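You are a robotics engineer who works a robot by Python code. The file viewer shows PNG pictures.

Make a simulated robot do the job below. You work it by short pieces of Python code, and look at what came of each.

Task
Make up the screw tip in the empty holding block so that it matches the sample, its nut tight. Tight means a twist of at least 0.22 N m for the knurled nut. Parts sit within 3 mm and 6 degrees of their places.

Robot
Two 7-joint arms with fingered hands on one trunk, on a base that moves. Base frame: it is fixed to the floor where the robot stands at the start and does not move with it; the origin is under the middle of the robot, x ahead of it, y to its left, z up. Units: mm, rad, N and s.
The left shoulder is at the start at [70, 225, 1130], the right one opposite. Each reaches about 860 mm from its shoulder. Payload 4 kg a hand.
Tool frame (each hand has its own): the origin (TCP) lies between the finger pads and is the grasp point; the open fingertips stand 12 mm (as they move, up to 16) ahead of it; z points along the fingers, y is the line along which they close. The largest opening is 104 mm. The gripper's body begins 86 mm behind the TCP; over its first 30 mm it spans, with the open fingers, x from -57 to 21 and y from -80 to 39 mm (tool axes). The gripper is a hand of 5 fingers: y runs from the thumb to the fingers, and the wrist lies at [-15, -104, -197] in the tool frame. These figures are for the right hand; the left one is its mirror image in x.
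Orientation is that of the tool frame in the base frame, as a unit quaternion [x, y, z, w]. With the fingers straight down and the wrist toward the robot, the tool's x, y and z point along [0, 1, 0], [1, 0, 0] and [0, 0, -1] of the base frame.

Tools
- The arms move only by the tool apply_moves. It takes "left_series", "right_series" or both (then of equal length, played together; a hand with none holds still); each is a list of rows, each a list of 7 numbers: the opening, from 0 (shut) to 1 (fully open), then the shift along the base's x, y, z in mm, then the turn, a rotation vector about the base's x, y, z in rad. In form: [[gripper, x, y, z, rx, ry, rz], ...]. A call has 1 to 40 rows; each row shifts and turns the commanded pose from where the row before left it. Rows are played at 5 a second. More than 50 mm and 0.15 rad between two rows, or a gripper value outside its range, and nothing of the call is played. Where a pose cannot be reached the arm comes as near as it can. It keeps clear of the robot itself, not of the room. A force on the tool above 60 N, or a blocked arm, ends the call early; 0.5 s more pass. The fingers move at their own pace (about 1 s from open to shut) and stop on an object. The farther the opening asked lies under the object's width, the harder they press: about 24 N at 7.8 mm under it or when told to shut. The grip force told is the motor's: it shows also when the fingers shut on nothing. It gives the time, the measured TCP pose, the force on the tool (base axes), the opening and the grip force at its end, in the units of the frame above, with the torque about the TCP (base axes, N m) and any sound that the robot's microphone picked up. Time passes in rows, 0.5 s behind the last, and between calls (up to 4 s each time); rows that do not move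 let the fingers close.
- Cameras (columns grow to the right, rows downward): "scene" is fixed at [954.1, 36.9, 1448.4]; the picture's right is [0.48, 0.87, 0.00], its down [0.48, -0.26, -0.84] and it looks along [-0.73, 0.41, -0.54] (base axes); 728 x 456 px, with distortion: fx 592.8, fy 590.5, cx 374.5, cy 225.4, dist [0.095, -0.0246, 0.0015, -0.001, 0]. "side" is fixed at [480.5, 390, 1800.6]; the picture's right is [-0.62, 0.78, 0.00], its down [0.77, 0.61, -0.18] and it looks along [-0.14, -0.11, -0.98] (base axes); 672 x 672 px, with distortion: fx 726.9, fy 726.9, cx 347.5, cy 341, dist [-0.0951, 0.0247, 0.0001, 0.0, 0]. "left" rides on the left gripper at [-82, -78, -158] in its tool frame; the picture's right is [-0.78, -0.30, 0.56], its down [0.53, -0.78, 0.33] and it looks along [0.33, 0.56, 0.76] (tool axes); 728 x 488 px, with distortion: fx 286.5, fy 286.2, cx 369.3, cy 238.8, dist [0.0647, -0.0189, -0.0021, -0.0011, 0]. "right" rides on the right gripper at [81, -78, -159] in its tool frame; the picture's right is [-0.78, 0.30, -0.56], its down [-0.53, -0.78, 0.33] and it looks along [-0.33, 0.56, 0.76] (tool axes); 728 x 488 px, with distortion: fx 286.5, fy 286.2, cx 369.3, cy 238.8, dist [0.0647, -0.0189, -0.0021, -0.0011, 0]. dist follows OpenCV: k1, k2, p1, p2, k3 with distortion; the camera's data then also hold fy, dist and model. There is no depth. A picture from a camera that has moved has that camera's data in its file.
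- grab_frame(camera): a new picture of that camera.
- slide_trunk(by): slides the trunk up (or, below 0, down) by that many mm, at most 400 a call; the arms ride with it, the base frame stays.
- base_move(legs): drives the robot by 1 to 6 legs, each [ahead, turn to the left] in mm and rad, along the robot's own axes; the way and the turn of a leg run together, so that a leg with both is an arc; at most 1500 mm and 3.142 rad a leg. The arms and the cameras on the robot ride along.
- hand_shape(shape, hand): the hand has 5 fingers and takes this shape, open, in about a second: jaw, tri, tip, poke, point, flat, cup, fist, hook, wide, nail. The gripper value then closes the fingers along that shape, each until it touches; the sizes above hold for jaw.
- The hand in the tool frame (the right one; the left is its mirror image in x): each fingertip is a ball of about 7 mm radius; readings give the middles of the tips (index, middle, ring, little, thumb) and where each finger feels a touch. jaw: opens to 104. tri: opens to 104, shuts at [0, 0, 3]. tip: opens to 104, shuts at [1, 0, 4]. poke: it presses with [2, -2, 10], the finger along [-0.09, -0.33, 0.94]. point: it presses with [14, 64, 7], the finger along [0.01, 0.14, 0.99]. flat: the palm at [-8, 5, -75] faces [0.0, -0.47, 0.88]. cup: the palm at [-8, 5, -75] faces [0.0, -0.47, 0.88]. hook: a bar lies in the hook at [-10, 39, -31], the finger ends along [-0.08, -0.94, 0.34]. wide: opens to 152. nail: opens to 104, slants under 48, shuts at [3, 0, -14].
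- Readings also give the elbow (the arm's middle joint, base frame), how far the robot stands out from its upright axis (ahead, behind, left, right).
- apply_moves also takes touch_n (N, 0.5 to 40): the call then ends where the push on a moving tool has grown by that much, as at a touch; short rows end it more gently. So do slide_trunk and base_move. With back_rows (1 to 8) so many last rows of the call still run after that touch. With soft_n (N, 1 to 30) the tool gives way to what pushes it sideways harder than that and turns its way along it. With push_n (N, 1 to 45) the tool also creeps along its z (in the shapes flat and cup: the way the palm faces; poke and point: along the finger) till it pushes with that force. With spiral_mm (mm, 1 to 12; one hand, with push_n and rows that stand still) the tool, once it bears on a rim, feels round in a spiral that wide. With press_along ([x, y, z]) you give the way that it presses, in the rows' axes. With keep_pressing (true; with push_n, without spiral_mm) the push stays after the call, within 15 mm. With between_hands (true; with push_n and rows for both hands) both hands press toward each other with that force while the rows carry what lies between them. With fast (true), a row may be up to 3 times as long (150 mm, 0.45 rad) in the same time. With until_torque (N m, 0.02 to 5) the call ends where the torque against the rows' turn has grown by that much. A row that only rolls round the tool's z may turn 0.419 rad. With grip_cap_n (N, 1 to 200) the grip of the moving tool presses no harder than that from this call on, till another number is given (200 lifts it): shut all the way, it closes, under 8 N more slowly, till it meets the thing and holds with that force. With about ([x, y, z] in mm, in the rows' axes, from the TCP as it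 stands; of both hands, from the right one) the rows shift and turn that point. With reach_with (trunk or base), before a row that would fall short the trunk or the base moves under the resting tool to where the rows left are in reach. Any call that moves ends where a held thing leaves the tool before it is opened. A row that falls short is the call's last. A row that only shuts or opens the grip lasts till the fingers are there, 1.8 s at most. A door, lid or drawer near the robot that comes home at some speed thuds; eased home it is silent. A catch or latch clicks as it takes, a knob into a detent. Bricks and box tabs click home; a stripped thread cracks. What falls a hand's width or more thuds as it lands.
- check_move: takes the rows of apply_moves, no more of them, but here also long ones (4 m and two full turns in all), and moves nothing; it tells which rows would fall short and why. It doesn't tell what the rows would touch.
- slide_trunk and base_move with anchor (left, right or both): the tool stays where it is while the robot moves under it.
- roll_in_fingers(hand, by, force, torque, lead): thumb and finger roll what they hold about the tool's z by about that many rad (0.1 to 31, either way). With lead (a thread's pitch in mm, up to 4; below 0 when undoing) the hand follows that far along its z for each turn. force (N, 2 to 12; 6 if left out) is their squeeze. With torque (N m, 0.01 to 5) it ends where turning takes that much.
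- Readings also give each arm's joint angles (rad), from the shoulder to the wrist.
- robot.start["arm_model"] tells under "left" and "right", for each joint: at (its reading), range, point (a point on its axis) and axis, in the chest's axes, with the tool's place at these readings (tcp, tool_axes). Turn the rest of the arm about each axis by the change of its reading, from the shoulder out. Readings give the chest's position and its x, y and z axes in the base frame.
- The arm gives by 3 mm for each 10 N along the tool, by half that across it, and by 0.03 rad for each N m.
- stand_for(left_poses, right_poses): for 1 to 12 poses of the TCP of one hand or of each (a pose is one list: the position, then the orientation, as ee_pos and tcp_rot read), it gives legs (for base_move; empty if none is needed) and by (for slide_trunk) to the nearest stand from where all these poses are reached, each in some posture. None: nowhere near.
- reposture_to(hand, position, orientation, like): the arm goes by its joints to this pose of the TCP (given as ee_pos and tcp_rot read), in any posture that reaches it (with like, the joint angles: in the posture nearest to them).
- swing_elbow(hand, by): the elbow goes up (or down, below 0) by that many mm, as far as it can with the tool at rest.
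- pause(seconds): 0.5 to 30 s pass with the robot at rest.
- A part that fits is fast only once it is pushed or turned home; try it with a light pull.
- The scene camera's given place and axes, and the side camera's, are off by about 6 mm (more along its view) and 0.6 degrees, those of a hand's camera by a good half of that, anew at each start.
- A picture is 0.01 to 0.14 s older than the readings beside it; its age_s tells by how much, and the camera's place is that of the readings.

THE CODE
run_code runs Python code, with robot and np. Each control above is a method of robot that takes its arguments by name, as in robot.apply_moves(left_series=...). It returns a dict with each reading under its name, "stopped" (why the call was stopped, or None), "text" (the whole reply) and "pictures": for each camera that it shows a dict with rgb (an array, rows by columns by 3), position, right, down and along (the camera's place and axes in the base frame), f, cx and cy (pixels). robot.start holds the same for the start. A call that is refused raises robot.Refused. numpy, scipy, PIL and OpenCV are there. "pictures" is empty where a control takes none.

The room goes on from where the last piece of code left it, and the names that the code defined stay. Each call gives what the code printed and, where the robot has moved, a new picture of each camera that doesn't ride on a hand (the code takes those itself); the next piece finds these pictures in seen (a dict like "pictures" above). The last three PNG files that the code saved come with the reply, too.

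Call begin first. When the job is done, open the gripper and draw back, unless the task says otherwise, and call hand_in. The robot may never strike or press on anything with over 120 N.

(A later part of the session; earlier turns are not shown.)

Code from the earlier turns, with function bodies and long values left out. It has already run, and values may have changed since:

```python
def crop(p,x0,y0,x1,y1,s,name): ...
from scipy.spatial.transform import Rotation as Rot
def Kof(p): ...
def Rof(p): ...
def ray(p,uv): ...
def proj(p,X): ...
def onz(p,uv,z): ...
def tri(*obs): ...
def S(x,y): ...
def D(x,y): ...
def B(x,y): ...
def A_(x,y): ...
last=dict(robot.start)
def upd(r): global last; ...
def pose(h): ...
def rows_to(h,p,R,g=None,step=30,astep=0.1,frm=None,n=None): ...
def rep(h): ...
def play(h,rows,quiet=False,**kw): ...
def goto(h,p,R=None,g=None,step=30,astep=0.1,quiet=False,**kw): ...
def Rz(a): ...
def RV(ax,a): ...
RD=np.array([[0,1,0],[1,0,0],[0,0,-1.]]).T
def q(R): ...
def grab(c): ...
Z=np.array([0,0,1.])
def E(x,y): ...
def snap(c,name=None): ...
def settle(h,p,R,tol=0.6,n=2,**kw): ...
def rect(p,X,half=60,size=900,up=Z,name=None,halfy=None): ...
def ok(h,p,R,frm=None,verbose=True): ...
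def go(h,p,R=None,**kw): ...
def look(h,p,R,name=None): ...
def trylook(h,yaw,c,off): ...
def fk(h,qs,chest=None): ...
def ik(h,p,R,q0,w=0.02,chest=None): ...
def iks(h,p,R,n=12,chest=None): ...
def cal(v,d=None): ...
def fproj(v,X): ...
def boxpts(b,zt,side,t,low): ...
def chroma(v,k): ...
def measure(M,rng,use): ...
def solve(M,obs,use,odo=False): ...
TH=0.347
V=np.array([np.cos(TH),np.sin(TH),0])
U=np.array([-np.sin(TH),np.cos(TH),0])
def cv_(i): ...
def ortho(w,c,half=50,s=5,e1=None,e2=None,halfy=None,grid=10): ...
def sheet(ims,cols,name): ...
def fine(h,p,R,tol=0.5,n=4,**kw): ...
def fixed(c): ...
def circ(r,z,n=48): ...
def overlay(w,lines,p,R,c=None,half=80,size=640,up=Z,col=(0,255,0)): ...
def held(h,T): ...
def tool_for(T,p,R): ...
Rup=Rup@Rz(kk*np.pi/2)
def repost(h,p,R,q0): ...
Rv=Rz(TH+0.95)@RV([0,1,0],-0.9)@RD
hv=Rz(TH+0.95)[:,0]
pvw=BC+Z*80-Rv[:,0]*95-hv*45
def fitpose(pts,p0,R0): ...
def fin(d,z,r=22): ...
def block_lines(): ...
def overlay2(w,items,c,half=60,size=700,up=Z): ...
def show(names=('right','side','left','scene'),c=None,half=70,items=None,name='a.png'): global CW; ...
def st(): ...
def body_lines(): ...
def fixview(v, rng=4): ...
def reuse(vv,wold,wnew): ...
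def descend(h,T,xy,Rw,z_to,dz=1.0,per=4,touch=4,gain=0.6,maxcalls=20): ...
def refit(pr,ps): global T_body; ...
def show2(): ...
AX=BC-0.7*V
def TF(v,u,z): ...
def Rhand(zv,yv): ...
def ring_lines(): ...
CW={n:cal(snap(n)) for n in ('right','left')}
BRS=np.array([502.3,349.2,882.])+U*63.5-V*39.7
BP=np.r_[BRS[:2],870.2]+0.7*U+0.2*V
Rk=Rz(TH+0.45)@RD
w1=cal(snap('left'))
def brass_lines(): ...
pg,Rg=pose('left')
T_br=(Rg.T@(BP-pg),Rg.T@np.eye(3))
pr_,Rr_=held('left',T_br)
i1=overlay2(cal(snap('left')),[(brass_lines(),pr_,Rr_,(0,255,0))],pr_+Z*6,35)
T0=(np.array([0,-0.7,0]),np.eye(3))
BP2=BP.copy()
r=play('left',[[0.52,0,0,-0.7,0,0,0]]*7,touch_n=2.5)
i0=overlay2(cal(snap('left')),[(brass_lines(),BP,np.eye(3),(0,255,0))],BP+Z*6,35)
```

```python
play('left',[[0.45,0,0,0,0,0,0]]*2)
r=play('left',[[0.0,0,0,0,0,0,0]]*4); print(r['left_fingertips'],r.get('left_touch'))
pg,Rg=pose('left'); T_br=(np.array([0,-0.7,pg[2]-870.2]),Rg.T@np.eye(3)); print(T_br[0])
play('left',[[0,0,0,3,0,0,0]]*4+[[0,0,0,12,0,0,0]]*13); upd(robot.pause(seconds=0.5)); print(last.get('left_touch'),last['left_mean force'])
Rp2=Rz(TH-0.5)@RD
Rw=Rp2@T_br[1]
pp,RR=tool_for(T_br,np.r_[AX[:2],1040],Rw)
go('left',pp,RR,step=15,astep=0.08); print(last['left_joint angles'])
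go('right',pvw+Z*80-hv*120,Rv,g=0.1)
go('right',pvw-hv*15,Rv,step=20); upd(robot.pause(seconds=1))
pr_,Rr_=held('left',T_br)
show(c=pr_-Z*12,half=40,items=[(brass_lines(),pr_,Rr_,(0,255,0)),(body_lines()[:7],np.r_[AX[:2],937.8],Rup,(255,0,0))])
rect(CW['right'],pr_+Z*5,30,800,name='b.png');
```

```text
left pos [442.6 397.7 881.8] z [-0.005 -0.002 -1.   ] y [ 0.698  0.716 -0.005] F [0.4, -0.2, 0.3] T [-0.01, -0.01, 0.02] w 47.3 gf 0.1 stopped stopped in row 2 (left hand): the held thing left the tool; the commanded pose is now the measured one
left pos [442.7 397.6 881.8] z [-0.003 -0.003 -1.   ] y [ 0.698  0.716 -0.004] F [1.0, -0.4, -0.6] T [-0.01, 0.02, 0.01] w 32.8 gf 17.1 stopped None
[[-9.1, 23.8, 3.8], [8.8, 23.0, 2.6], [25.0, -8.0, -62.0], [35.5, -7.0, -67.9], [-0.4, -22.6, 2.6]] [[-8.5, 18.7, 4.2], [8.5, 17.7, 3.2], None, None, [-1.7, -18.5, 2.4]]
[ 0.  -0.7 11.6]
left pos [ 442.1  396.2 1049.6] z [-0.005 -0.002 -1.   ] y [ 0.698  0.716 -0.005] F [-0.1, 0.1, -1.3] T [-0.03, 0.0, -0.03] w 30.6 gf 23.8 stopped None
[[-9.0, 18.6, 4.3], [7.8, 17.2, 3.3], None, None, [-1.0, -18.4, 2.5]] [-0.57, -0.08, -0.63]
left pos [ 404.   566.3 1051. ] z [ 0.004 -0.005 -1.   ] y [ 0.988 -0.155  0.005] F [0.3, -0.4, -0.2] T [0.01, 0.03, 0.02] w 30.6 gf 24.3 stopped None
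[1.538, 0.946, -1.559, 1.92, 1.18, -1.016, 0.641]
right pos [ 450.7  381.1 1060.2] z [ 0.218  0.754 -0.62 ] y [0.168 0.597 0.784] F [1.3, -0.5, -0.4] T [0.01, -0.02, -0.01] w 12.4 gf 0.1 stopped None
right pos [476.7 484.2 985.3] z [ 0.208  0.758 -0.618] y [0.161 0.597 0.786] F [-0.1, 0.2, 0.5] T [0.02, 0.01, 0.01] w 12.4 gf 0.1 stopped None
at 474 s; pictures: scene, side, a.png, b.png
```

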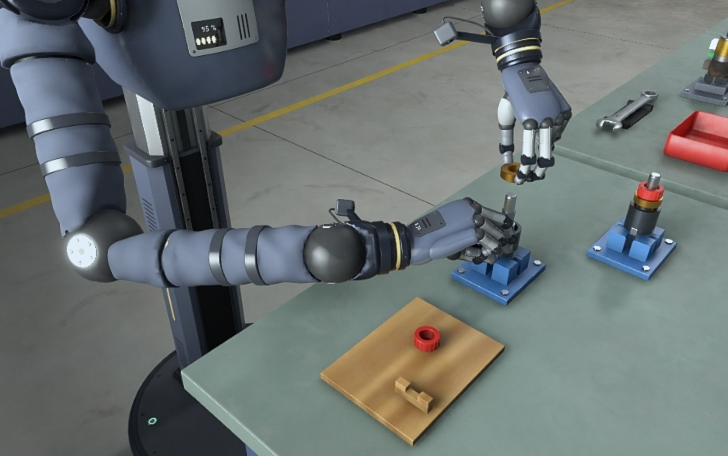

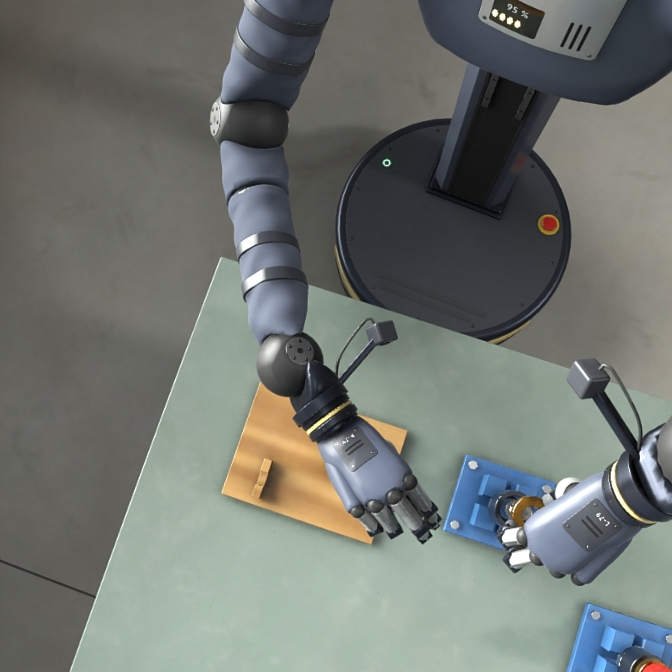

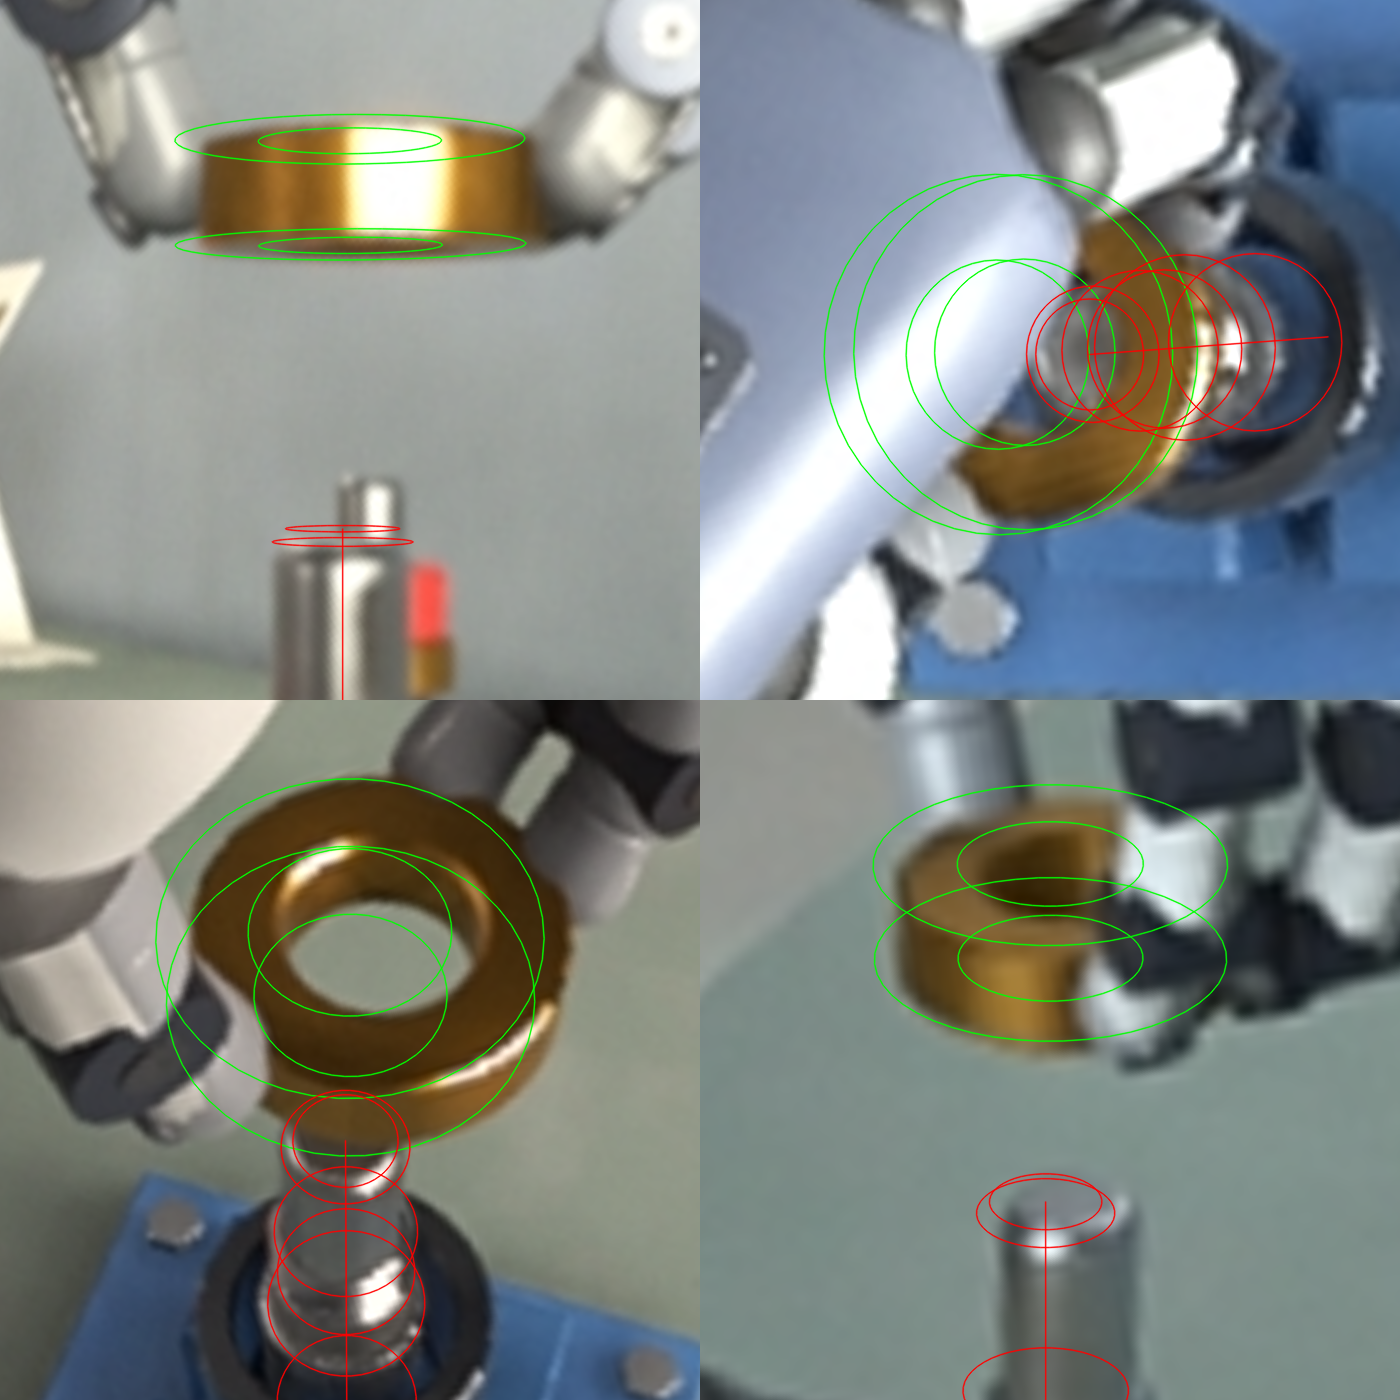

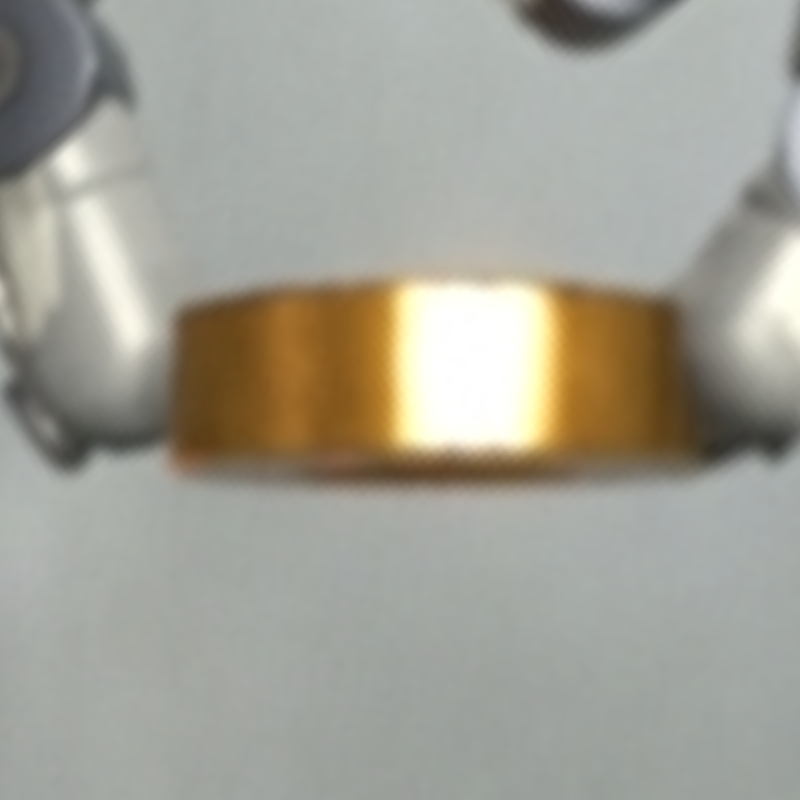

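```python
pr_,Rr_=held('left',T_br); pg,Rg=pose('left'); T_br=(Rg.T@(pr_+np.array([2.1,-1.7,0])-pg),T_br[1]); print(T_br[0])
go('left',pg+Z*55,Rg); upd(robot.pause(seconds=0.5))
rect(cal(snap('right')),held('left',T_br)[0]+Z*5,30,700,name='b.png')
Rw=np.eye(3)@Rz(Rot.from_matrix(Rw).as_rotvec()[2])
descend('left',T_br,AX,Rw,1020,dz=6,per=5,touch=3,gain=0.6)
descend('left',T_br,AX,Rw,1011,dz=1.5,per=2,touch=3,gain=0.5)
pr_,Rr_=held('left',T_br)
show(c=np.r_[AX[:2],1008],half=30,items=[(brass_lines(),pr_,Rr_,(0,255,0)),(body_lines()[3:7],np.r_[AX[:2],937.8],Rup,(255,0,0))])
```

```text
[-1.36   1.634 11.605]
left pos [ 405.9  566.9 1108.1] z [ 0.003 -0.003 -1.   ] y [ 0.988 -0.152  0.003] F [-0.2, 0.3, -1.6] T [0.02, -0.02, -0.02] w 30.5 gf 23.5 stopped None
   [  -0.69    -0.793 1066.003] [-0.1, 0.2, -1.1] [0.06, -0.01, 0.02] None
   [  -0.991    1.143 1036.986] [0.1, 0.2, -0.6] [-0.02, -0.02, 0.01] None
   [  -0.086   -0.553 1016.886] [-0.2, -0.7, -1.2] [0.03, 0.01, 0.01] None
   [   1.331    1.262 1014.686] [-0.3, 0.7, -1.4] [-0.02, 0.04, -0.03] None
   [   0.031   -1.738 1012.086] [-0.1, 0.1, -0.8] [-0.01, -0.02, 0.03] None
   [  -0.869   -0.038 1010.486] [-0.4, -0.2, -1.3] [-0.03, 0.03, 0.02] None
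at 482 s; pictures: scene, side, b.png, a.png
```

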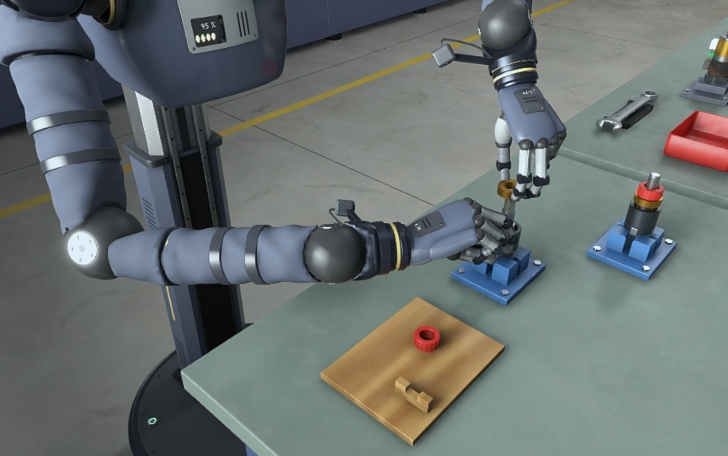

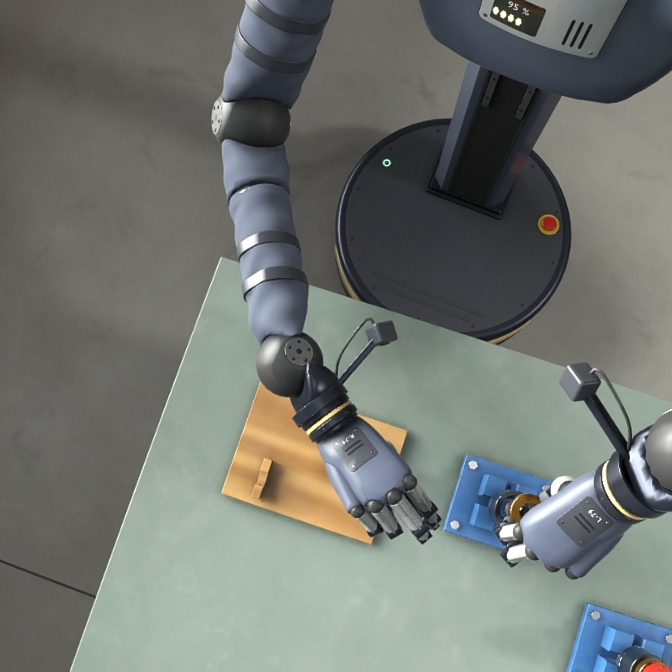

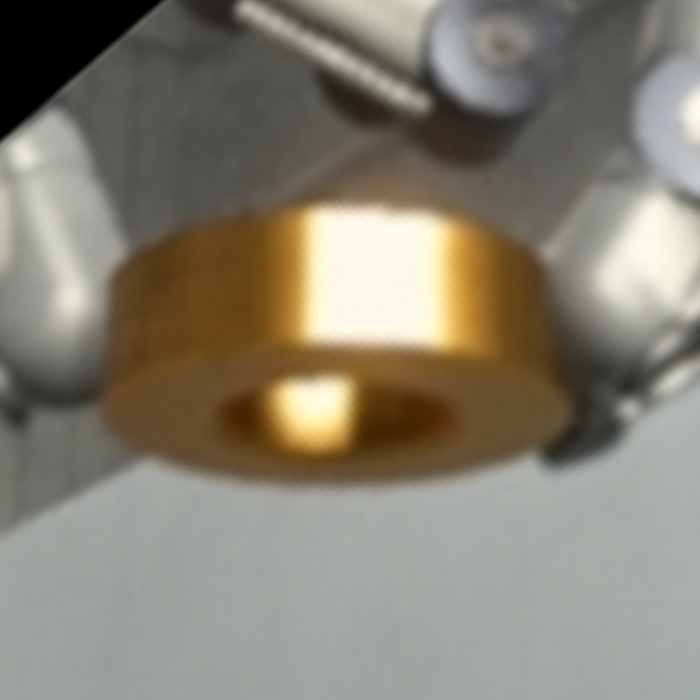

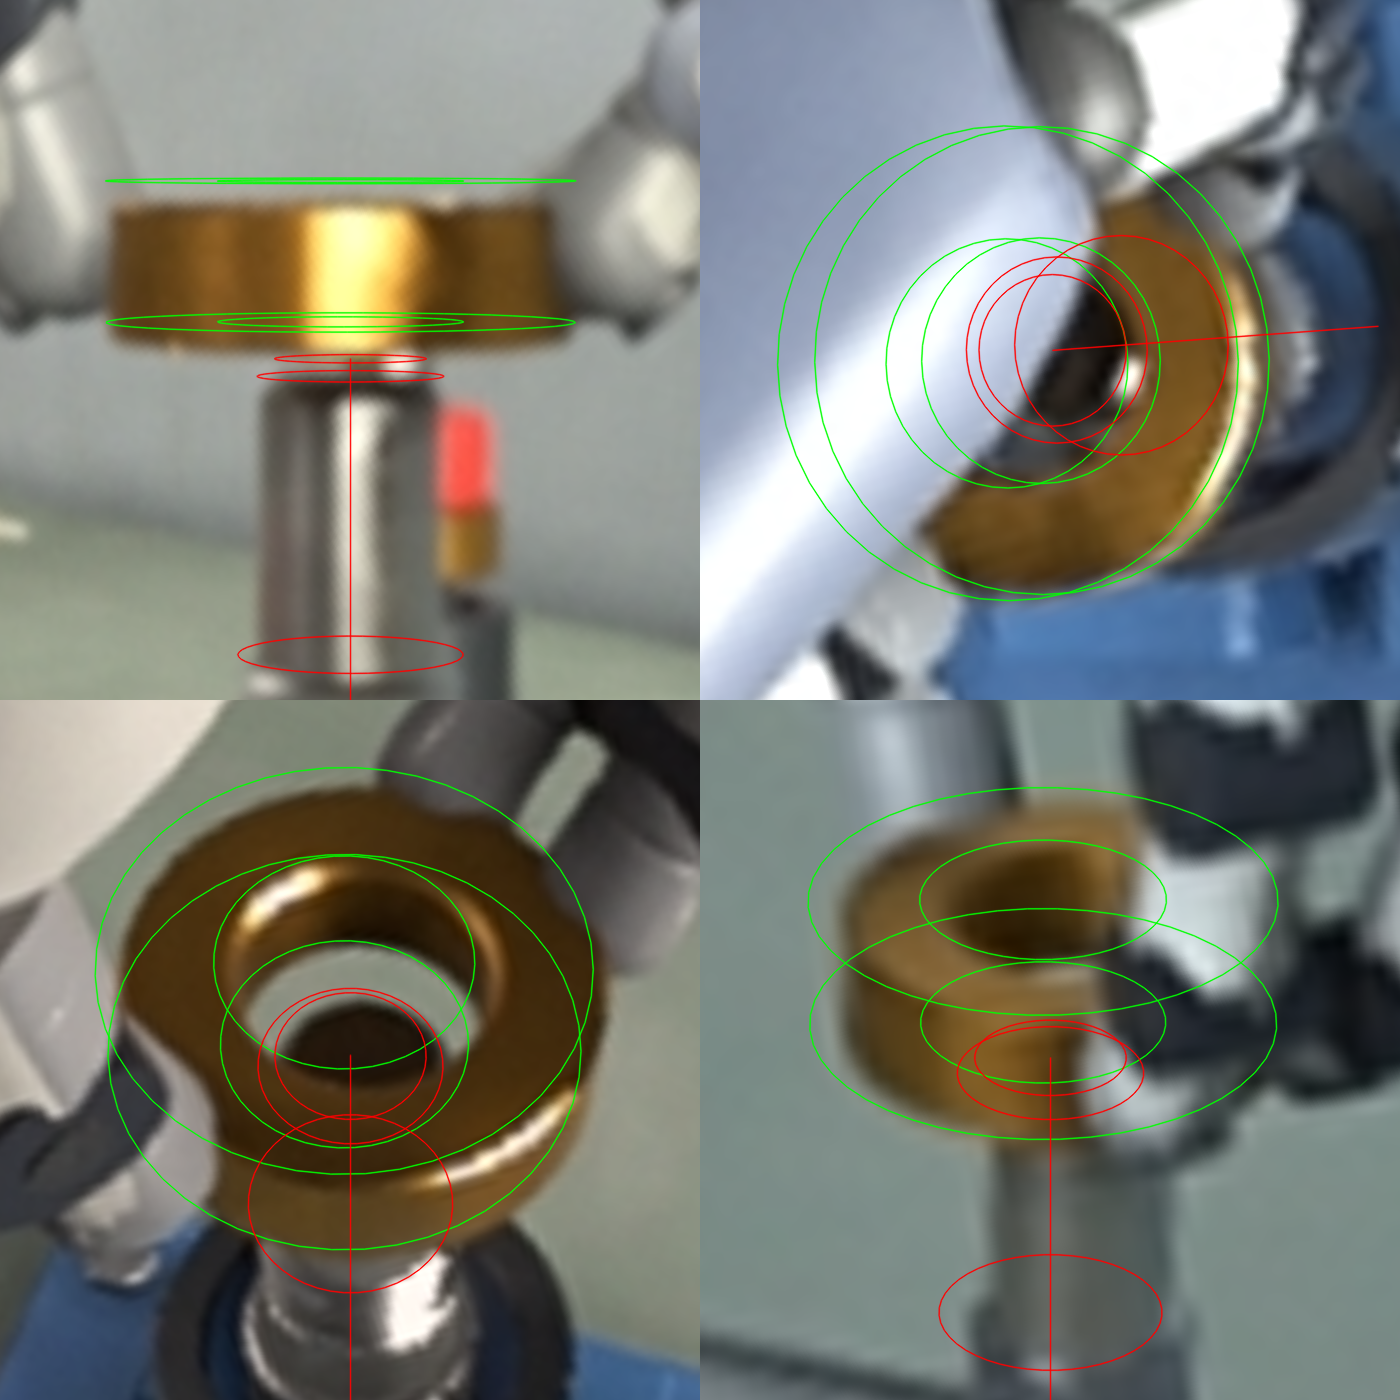

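```python
pr_,Rr_=held('left',T_br); pg,Rg=pose('left'); T_br=(Rg.T@(pr_+np.array([0.2,-0.7,0])-pg),T_br[1])
okk=descend('left',T_br,AX,Rw,986,dz=2,per=3,touch=3,gain=0.4)
if okk: descend('left',T_br,AX,Rw,955,dz=1,per=3,touch=3,gain=0.3)
upd(robot.pause(seconds=1)); rep('left'); print(last['left_mean force'],last['left_touch'])
pr_,Rr_=held('left',T_br)
show(c=np.r_[AX[:2],pr_[2]],half=30,items=[(body_lines()[6:7],np.r_[AX[:2],937.8],Rup,(255,0,0))])
```

```text
[   1.131    0.962 1004.086] [0.0, 0.1, -0.4] [-0.04, 0.03, 0.02] None
   [  0.131  -1.238 997.686] [1.2, 0.1, -1.7] [-0.02, 0.01, -0.01] None
   [ -1.293  -1.358 990.987] [0.3, 0.5, -0.8] [0.02, 0.01, 0.01] None
   [  1.914   0.247 986.687] [0.0, 0.3, -0.6] [0.03, 0.05, 0.01] None
   [  2.414   0.447 985.087] [-0.4, -0.5, -0.8] [-0.01, 0.01, 0.01] None
   [ -0.186  -0.053 982.887] [0.1, 0.0, -0.5] [-0.02, -0.01, 0.0] None
   [  0.214   0.547 979.187] [0.2, -0.4, -0.5] [0.0, 0.03, -0.01] None
   [ -0.984   0.68  975.381] [0.3, 0.4, -1.5] [-0.02, 0.0, -0.01] None
   [ -1.069   0.262 972.786] [0.2, -1.1, -1.1] [-0.01, 0.0, 0.0] None
   [  1.531   1.062 968.886] [-0.1, -0.4, -1.8] [0.01, 0.01, -0.01] None
   [ -0.469   1.162 965.886] [0.3, -0.3, -1.1] [0.02, 0.0, -0.02] None
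   [ -0.969   0.562 962.686] [0.4, 0.1, -1.0] [0.0, 0.0, 0.03] None
   [ -0.869  -0.338 959.986] [-0.4, 0.1, -0.9] [0.03, -0.02, 0.03] None
   [ -0.453  -0.956 958.792] [0.6, 1.5, 2.2] [0.01, -0.03, -0.01] None
   [ -0.569  -1.238 958.886] [0.7, 0.4, 0.0] [-0.01, 0.0, 0.0] STOP
left pos [400.9 568.3 969.1] z [-0.004  0.002 -1.   ] y [ 0.988 -0.152 -0.004] F [0.8, 1.2, 0.5] T [0.01, -0.01, -0.01] w 30.3 gf 23.8 stopped None
[0.66, 0.61, 1.12] [[-7.4, 18.4, 3.4], [7.5, 18.0, 2.8], None, None, [-1.0, -19.6, 2.9]]
at 497 s; pictures: scene, side, a.png
```

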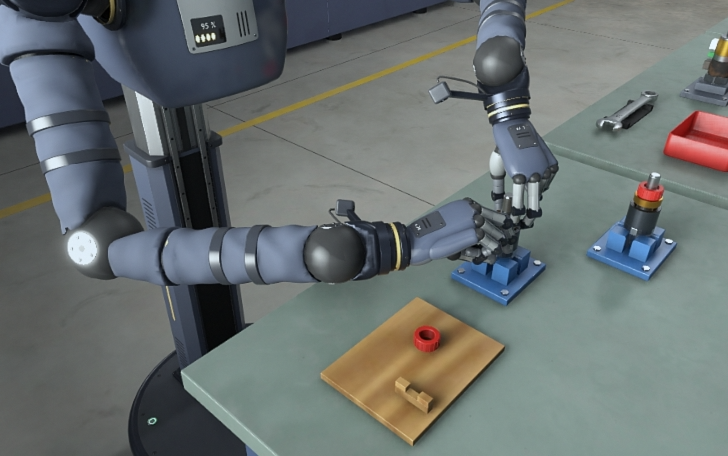

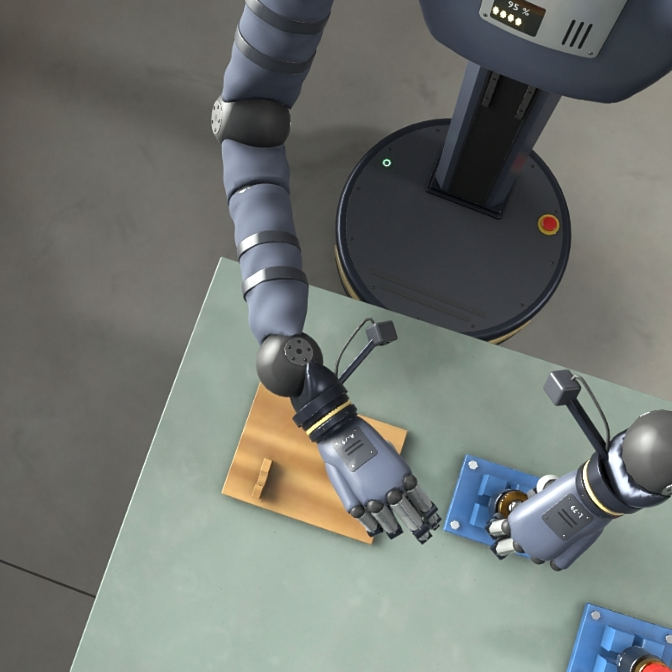

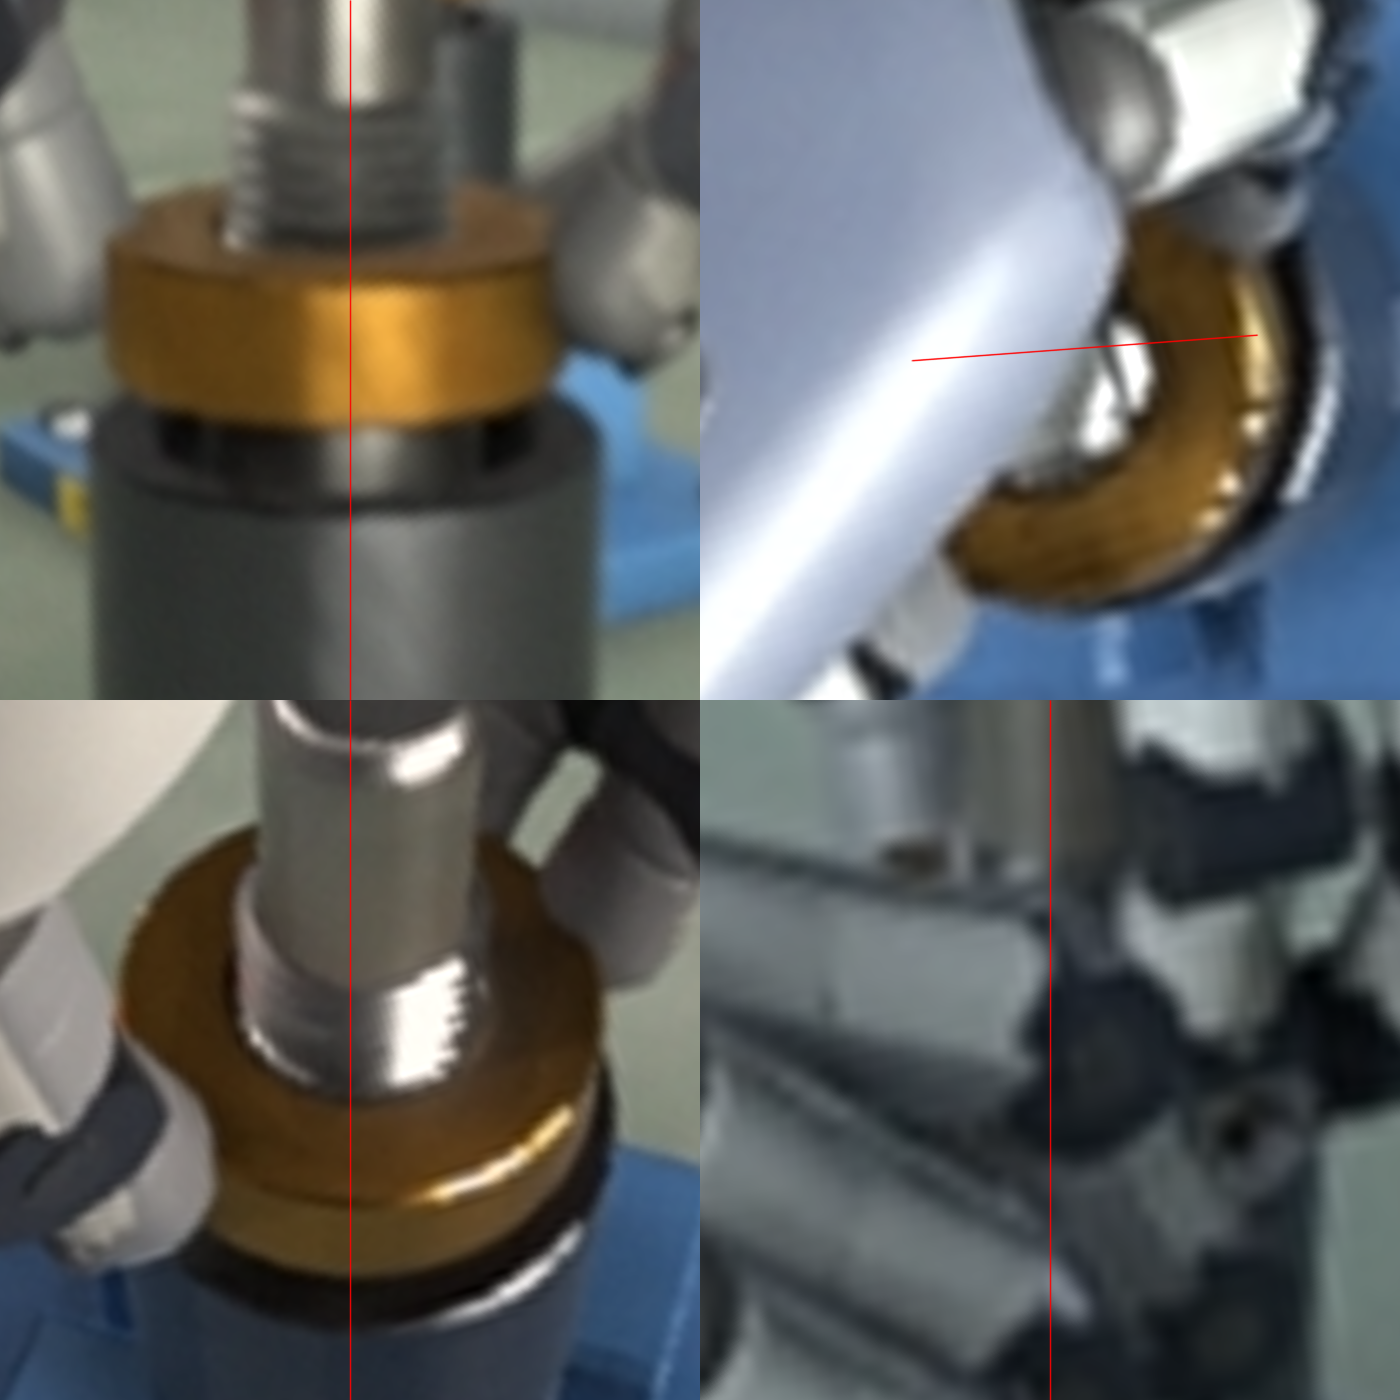

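```python
play('left',[[0.42,0,0,0,0,0,0]]*2+[[0.56,0,0,0,0,0,0]]*3)
p,R=pose('left'); goto('left',p+Z*60,R,step=6,touch_n=4); go('left',p+Z*110,R)
w=cal(snap('right')); rect(w,np.r_[AX[:2],955],70,800,name='b.png'); w_noNut=w
p,R=pose('right'); go('right',p-hv*130+Z*100,R); go('right',TF(130,-20,1130),Rz(TH+0.4)@RD)
NP=np.r_[BRS[:2],888.2]-32.3*U+33.7*V
Rn=Rz(TH-0.4)@RD
go('left',NP+U*40+V*40+Z*180,Rn)
go('left',NP+U*50+V*45+Z*80,Rn); upd(robot.pause(seconds=0.5)); print(last['left_joint angles'])
w1=cal(snap('left')); s1=fixed('side')
sheet([ortho(w,NP,35,10,grid=5) for w in (w1,s1)],2,'a.png')
```

```text
left pos [400.7 568.  968.9] z [-0.004  0.002 -1.   ] y [ 0.988 -0.152 -0.004] F [1.1, -0.2, -0.6] T [0.0, -0.02, -0.01] w 56.3 gf 0.0 stopped None
left pos [ 401.1  568.4 1029.7] z [-0.004  0.002 -1.   ] y [ 0.988 -0.152 -0.004] F [0.1, -1.0, 0.0] T [0.0, 0.0, -0.01] w 56.8 gf 0.0 stopped None
left pos [ 401.3  567.2 1078.8] z [-0.004  0.002 -1.   ] y [ 0.988 -0.152 -0.004] F [0.7, -0.5, 0.0] T [0.0, 0.01, -0.01] w 56.8 gf 0.0 stopped None
right pos [ 440.2  358.  1084.2] z [ 0.208  0.758 -0.618] y [0.161 0.597 0.786] F [-0.4, -0.3, -1.1] T [0.02, 0.0, -0.03] w 12.4 gf 0.1 stopped None
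right pos [ 496.6  109.5 1129.8] z [-0.005  0.004 -1.   ] y [ 0.736  0.677 -0.001] F [-0.3, -0.1, -0.5] T [-0.01, 0.0, 0.01] w 12.4 gf 0.1 stopped None
left pos [ 510.2  426.3 1068.3] z [ 0.     0.003 -1.   ] y [ 0.999 -0.054 -0.   ] F [-1.4, 0.4, 0.4] T [-0.03, -0.03, -0.04] w 56.6 gf 0.0 stopped None
left pos [512.7 441.1 969.9] z [ 0.     0.003 -1.   ] y [ 0.998 -0.057 -0.   ] F [0.1, 0.1, 0.8] T [0.04, 0.0, 0.01] w 56.6 gf 0.1 stopped None
[1.389, 0.412, -1.606, 1.497, 0.899, -1.016, 0.934]
at 510 s; pictures: scene, side, b.png, a.png
```

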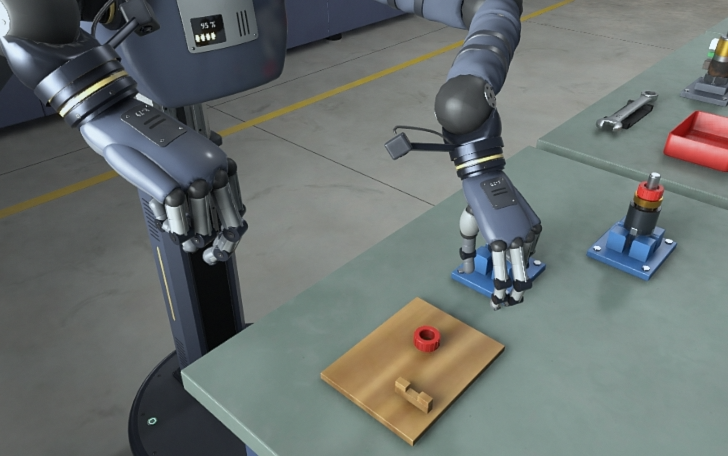

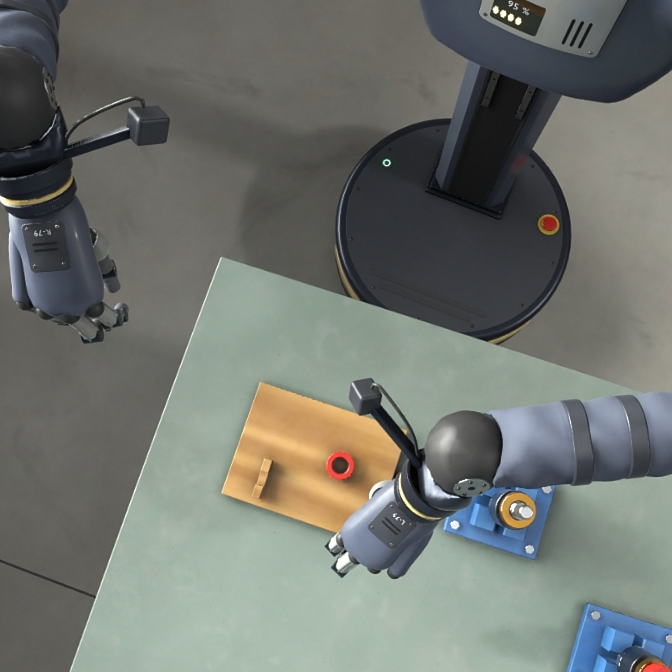

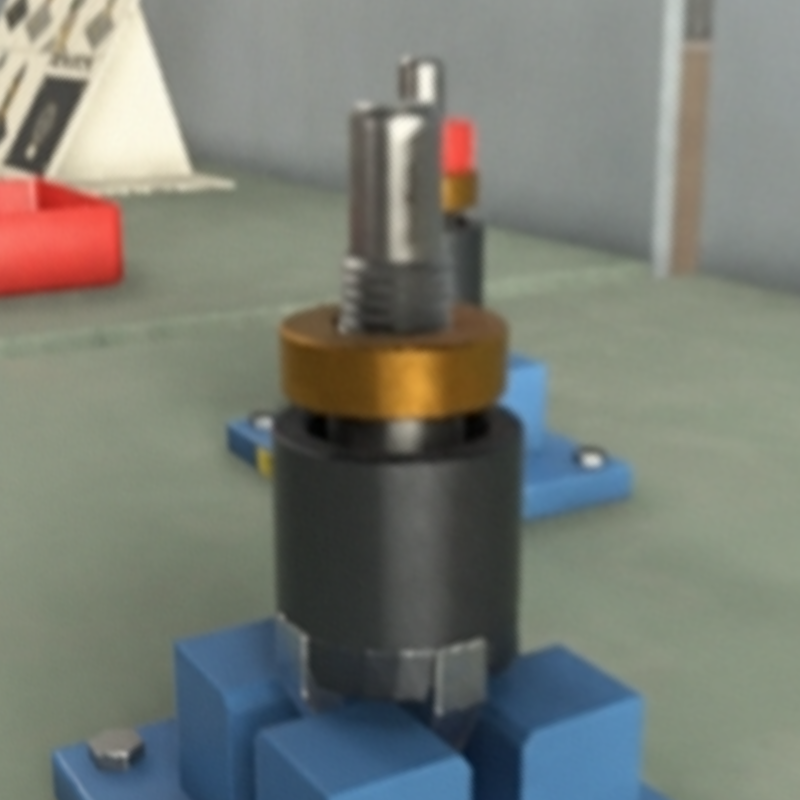

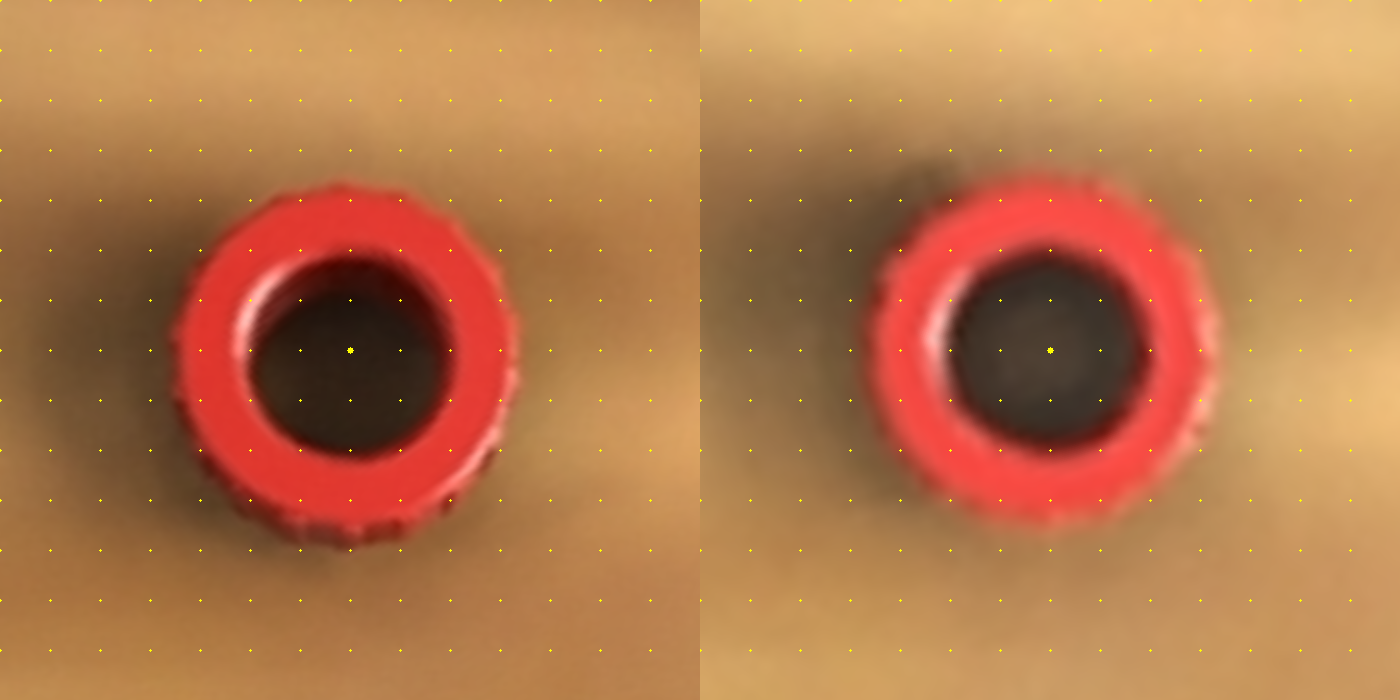

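```python
NB=np.r_[NP[:2],870.2]+0.5*U
Rk=Rz(TH)@RD
go('left',NB+Z*70,Rk,g=0.52,step=15)
T0=(np.array([-0.5,0.0,0]),np.eye(3))
descend('left',T0,NB,Rk,902,dz=5,per=4,touch=3,gain=0.7)
descend('left',T0,NB,Rk,884.5,dz=1.5,per=3,touch=2.5,gain=0.5)
play('left',[[0.42,0,0,0,0,0,0]]*2)
r=play('left',[[0.0,0,0,0,0,0,0]]*5); print(r['left_fingertips'],r.get('left_touch'))
def nut_lines(): return [circ(17.3,0),circ(17.3,18),circ(10.3,18),circ(10.3,0)]
pg,Rg=pose('left'); T_n=(Rg.T@(NB-pg),Rg.T@np.eye(3)); print(T_n[0])
i0=overlay2(cal(snap('left')),[(nut_lines(),NB,np.eye(3),(0,255,0))],NB+Z*9,35)
play('left',[[0,0,0,3,0,0,0]]*4+[[0,0,0,12,0,0,0]]*13); upd(robot.pause(seconds=0.5)); print(last.get('left_touch'),last['left_mean force'])
Rp3=Rz(TH+0.3)@RD
Rw=Rz(Rot.from_matrix(Rp3@T_n[1]).as_rotvec()[2])
pp,RR=tool_for(T_n,np.r_[AX[:2],1030],Rw)
go('left',pp,RR,step=15,astep=0.08); print(last['left_joint angles'],last["left joints allow a turn about the tool's z of"])
go('right',pvw+Z*80-hv*150,Rv,g=0.1)
go('right',pvw-hv*45,Rv,step=20); upd(robot.pause(seconds=1))
pr_,Rr_=held('left',T_n)
show(c=pr_-Z*5,half=35,items=[(nut_lines(),pr_,Rr_,(0,255,0)),(body_lines()[3:7],np.r_[AX[:2],937.8],Rup,(255,0,0))])
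sheet([i0],1,'b.png')
```

```text
left pos [483.7 373.7 941.3] z [ 0.004 -0.005 -1.   ] y [0.939 0.343 0.002] F [0.3, -0.9, -0.3] T [0.0, -0.01, 0.04] w 53.7 gf 0.0 stopped None
   [ -1.407   2.86  920.801] [0.2, 0.6, -0.3] [-0.02, 0.0, 0.03] None
   [  1.493  -0.34  899.901] [0.3, -0.7, 0.4] [-0.01, -0.04, -0.03] None
   [ -0.207   0.46  894.901] [0.3, 0.1, -0.6] [0.0, 0.0, -0.04] None
   [ -0.407   1.06  890.201] [0.2, -0.2, 0.5] [0.03, 0.01, -0.02] None
   [ -0.507   0.46  885.801] [0.1, 0.2, 0.4] [0.02, 0.03, -0.05] None
   [ -0.407  -1.74  885.001] [0.5, -0.6, 0.8] [-0.03, -0.03, -0.01] None
   [  0.993  -0.74  883.901] [-0.2, 0.2, 0.6] [0.0, -0.05, 0.01] None
left pos [486.6 376.9 883.9] z [-0.002 -0.003 -1.   ] y [ 0.94   0.341 -0.003] F [0.8, -0.1, 0.2] T [-0.03, 0.03, 0.0] w 42.0 gf 0.1 stopped None
left pos [486.6 376.9 884.1] z [-0.002 -0.003 -1.   ] y [ 0.94   0.341 -0.003] F [0.4, 0.0, 0.5] T [-0.01, 0.0, 0.01] w 25.1 gf 16.9 stopped None
[[-10.0, 19.2, 4.2], [8.8, 18.4, 3.0], [24.7, -6.1, -64.4], [36.8, -5.9, -70.1], [-0.3, -22.4, 2.4]] [[-7.9, 14.9, 4.5], [7.7, 15.4, 3.4], None, None, [-1.2, -17.2, 3.3]]
[ 0.344 -0.61  13.901]
left pos [ 487.8  377.6 1053.1] z [-0.002 -0.003 -1.   ] y [ 0.94   0.341 -0.003] F [-0.4, -0.7, -0.1] T [-0.01, 0.0, 0.01] w 24.9 gf 17.4 stopped None
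[[-7.2, 14.5, 4.6], [8.6, 15.1, 3.6], None, None, [-0.8, -16.9, 3.0]] [-0.07, -0.22, 0.16]
left pos [ 401.   567.1 1041.6] z [-0.006  0.001 -1.   ] y [ 0.798  0.602 -0.004] F [-0.3, -0.2, 0.3] T [-0.02, -0.02, 0.01] w 26.1 gf 16.7 stopped None
[1.422, 0.756, -1.463, 1.962, 0.833, -1.602, 1.531] [4.014, -1.745]
right pos [ 442.8  356.9 1065.1] z [ 0.221  0.753 -0.619] y [0.174 0.594 0.785] F [-0.1, -0.5, 0.3] T [-0.04, -0.02, 0.03] w 12.4 gf 0.1 stopped None
right pos [467.5 454.3 978.9] z [ 0.212  0.752 -0.625] y [0.166 0.602 0.781] F [1.0, 0.3, -0.3] T [-0.03, -0.03, 0.0] w 12.4 gf 0.1 stopped None
at 535 s; pictures: scene, side, a.png, b.png
```

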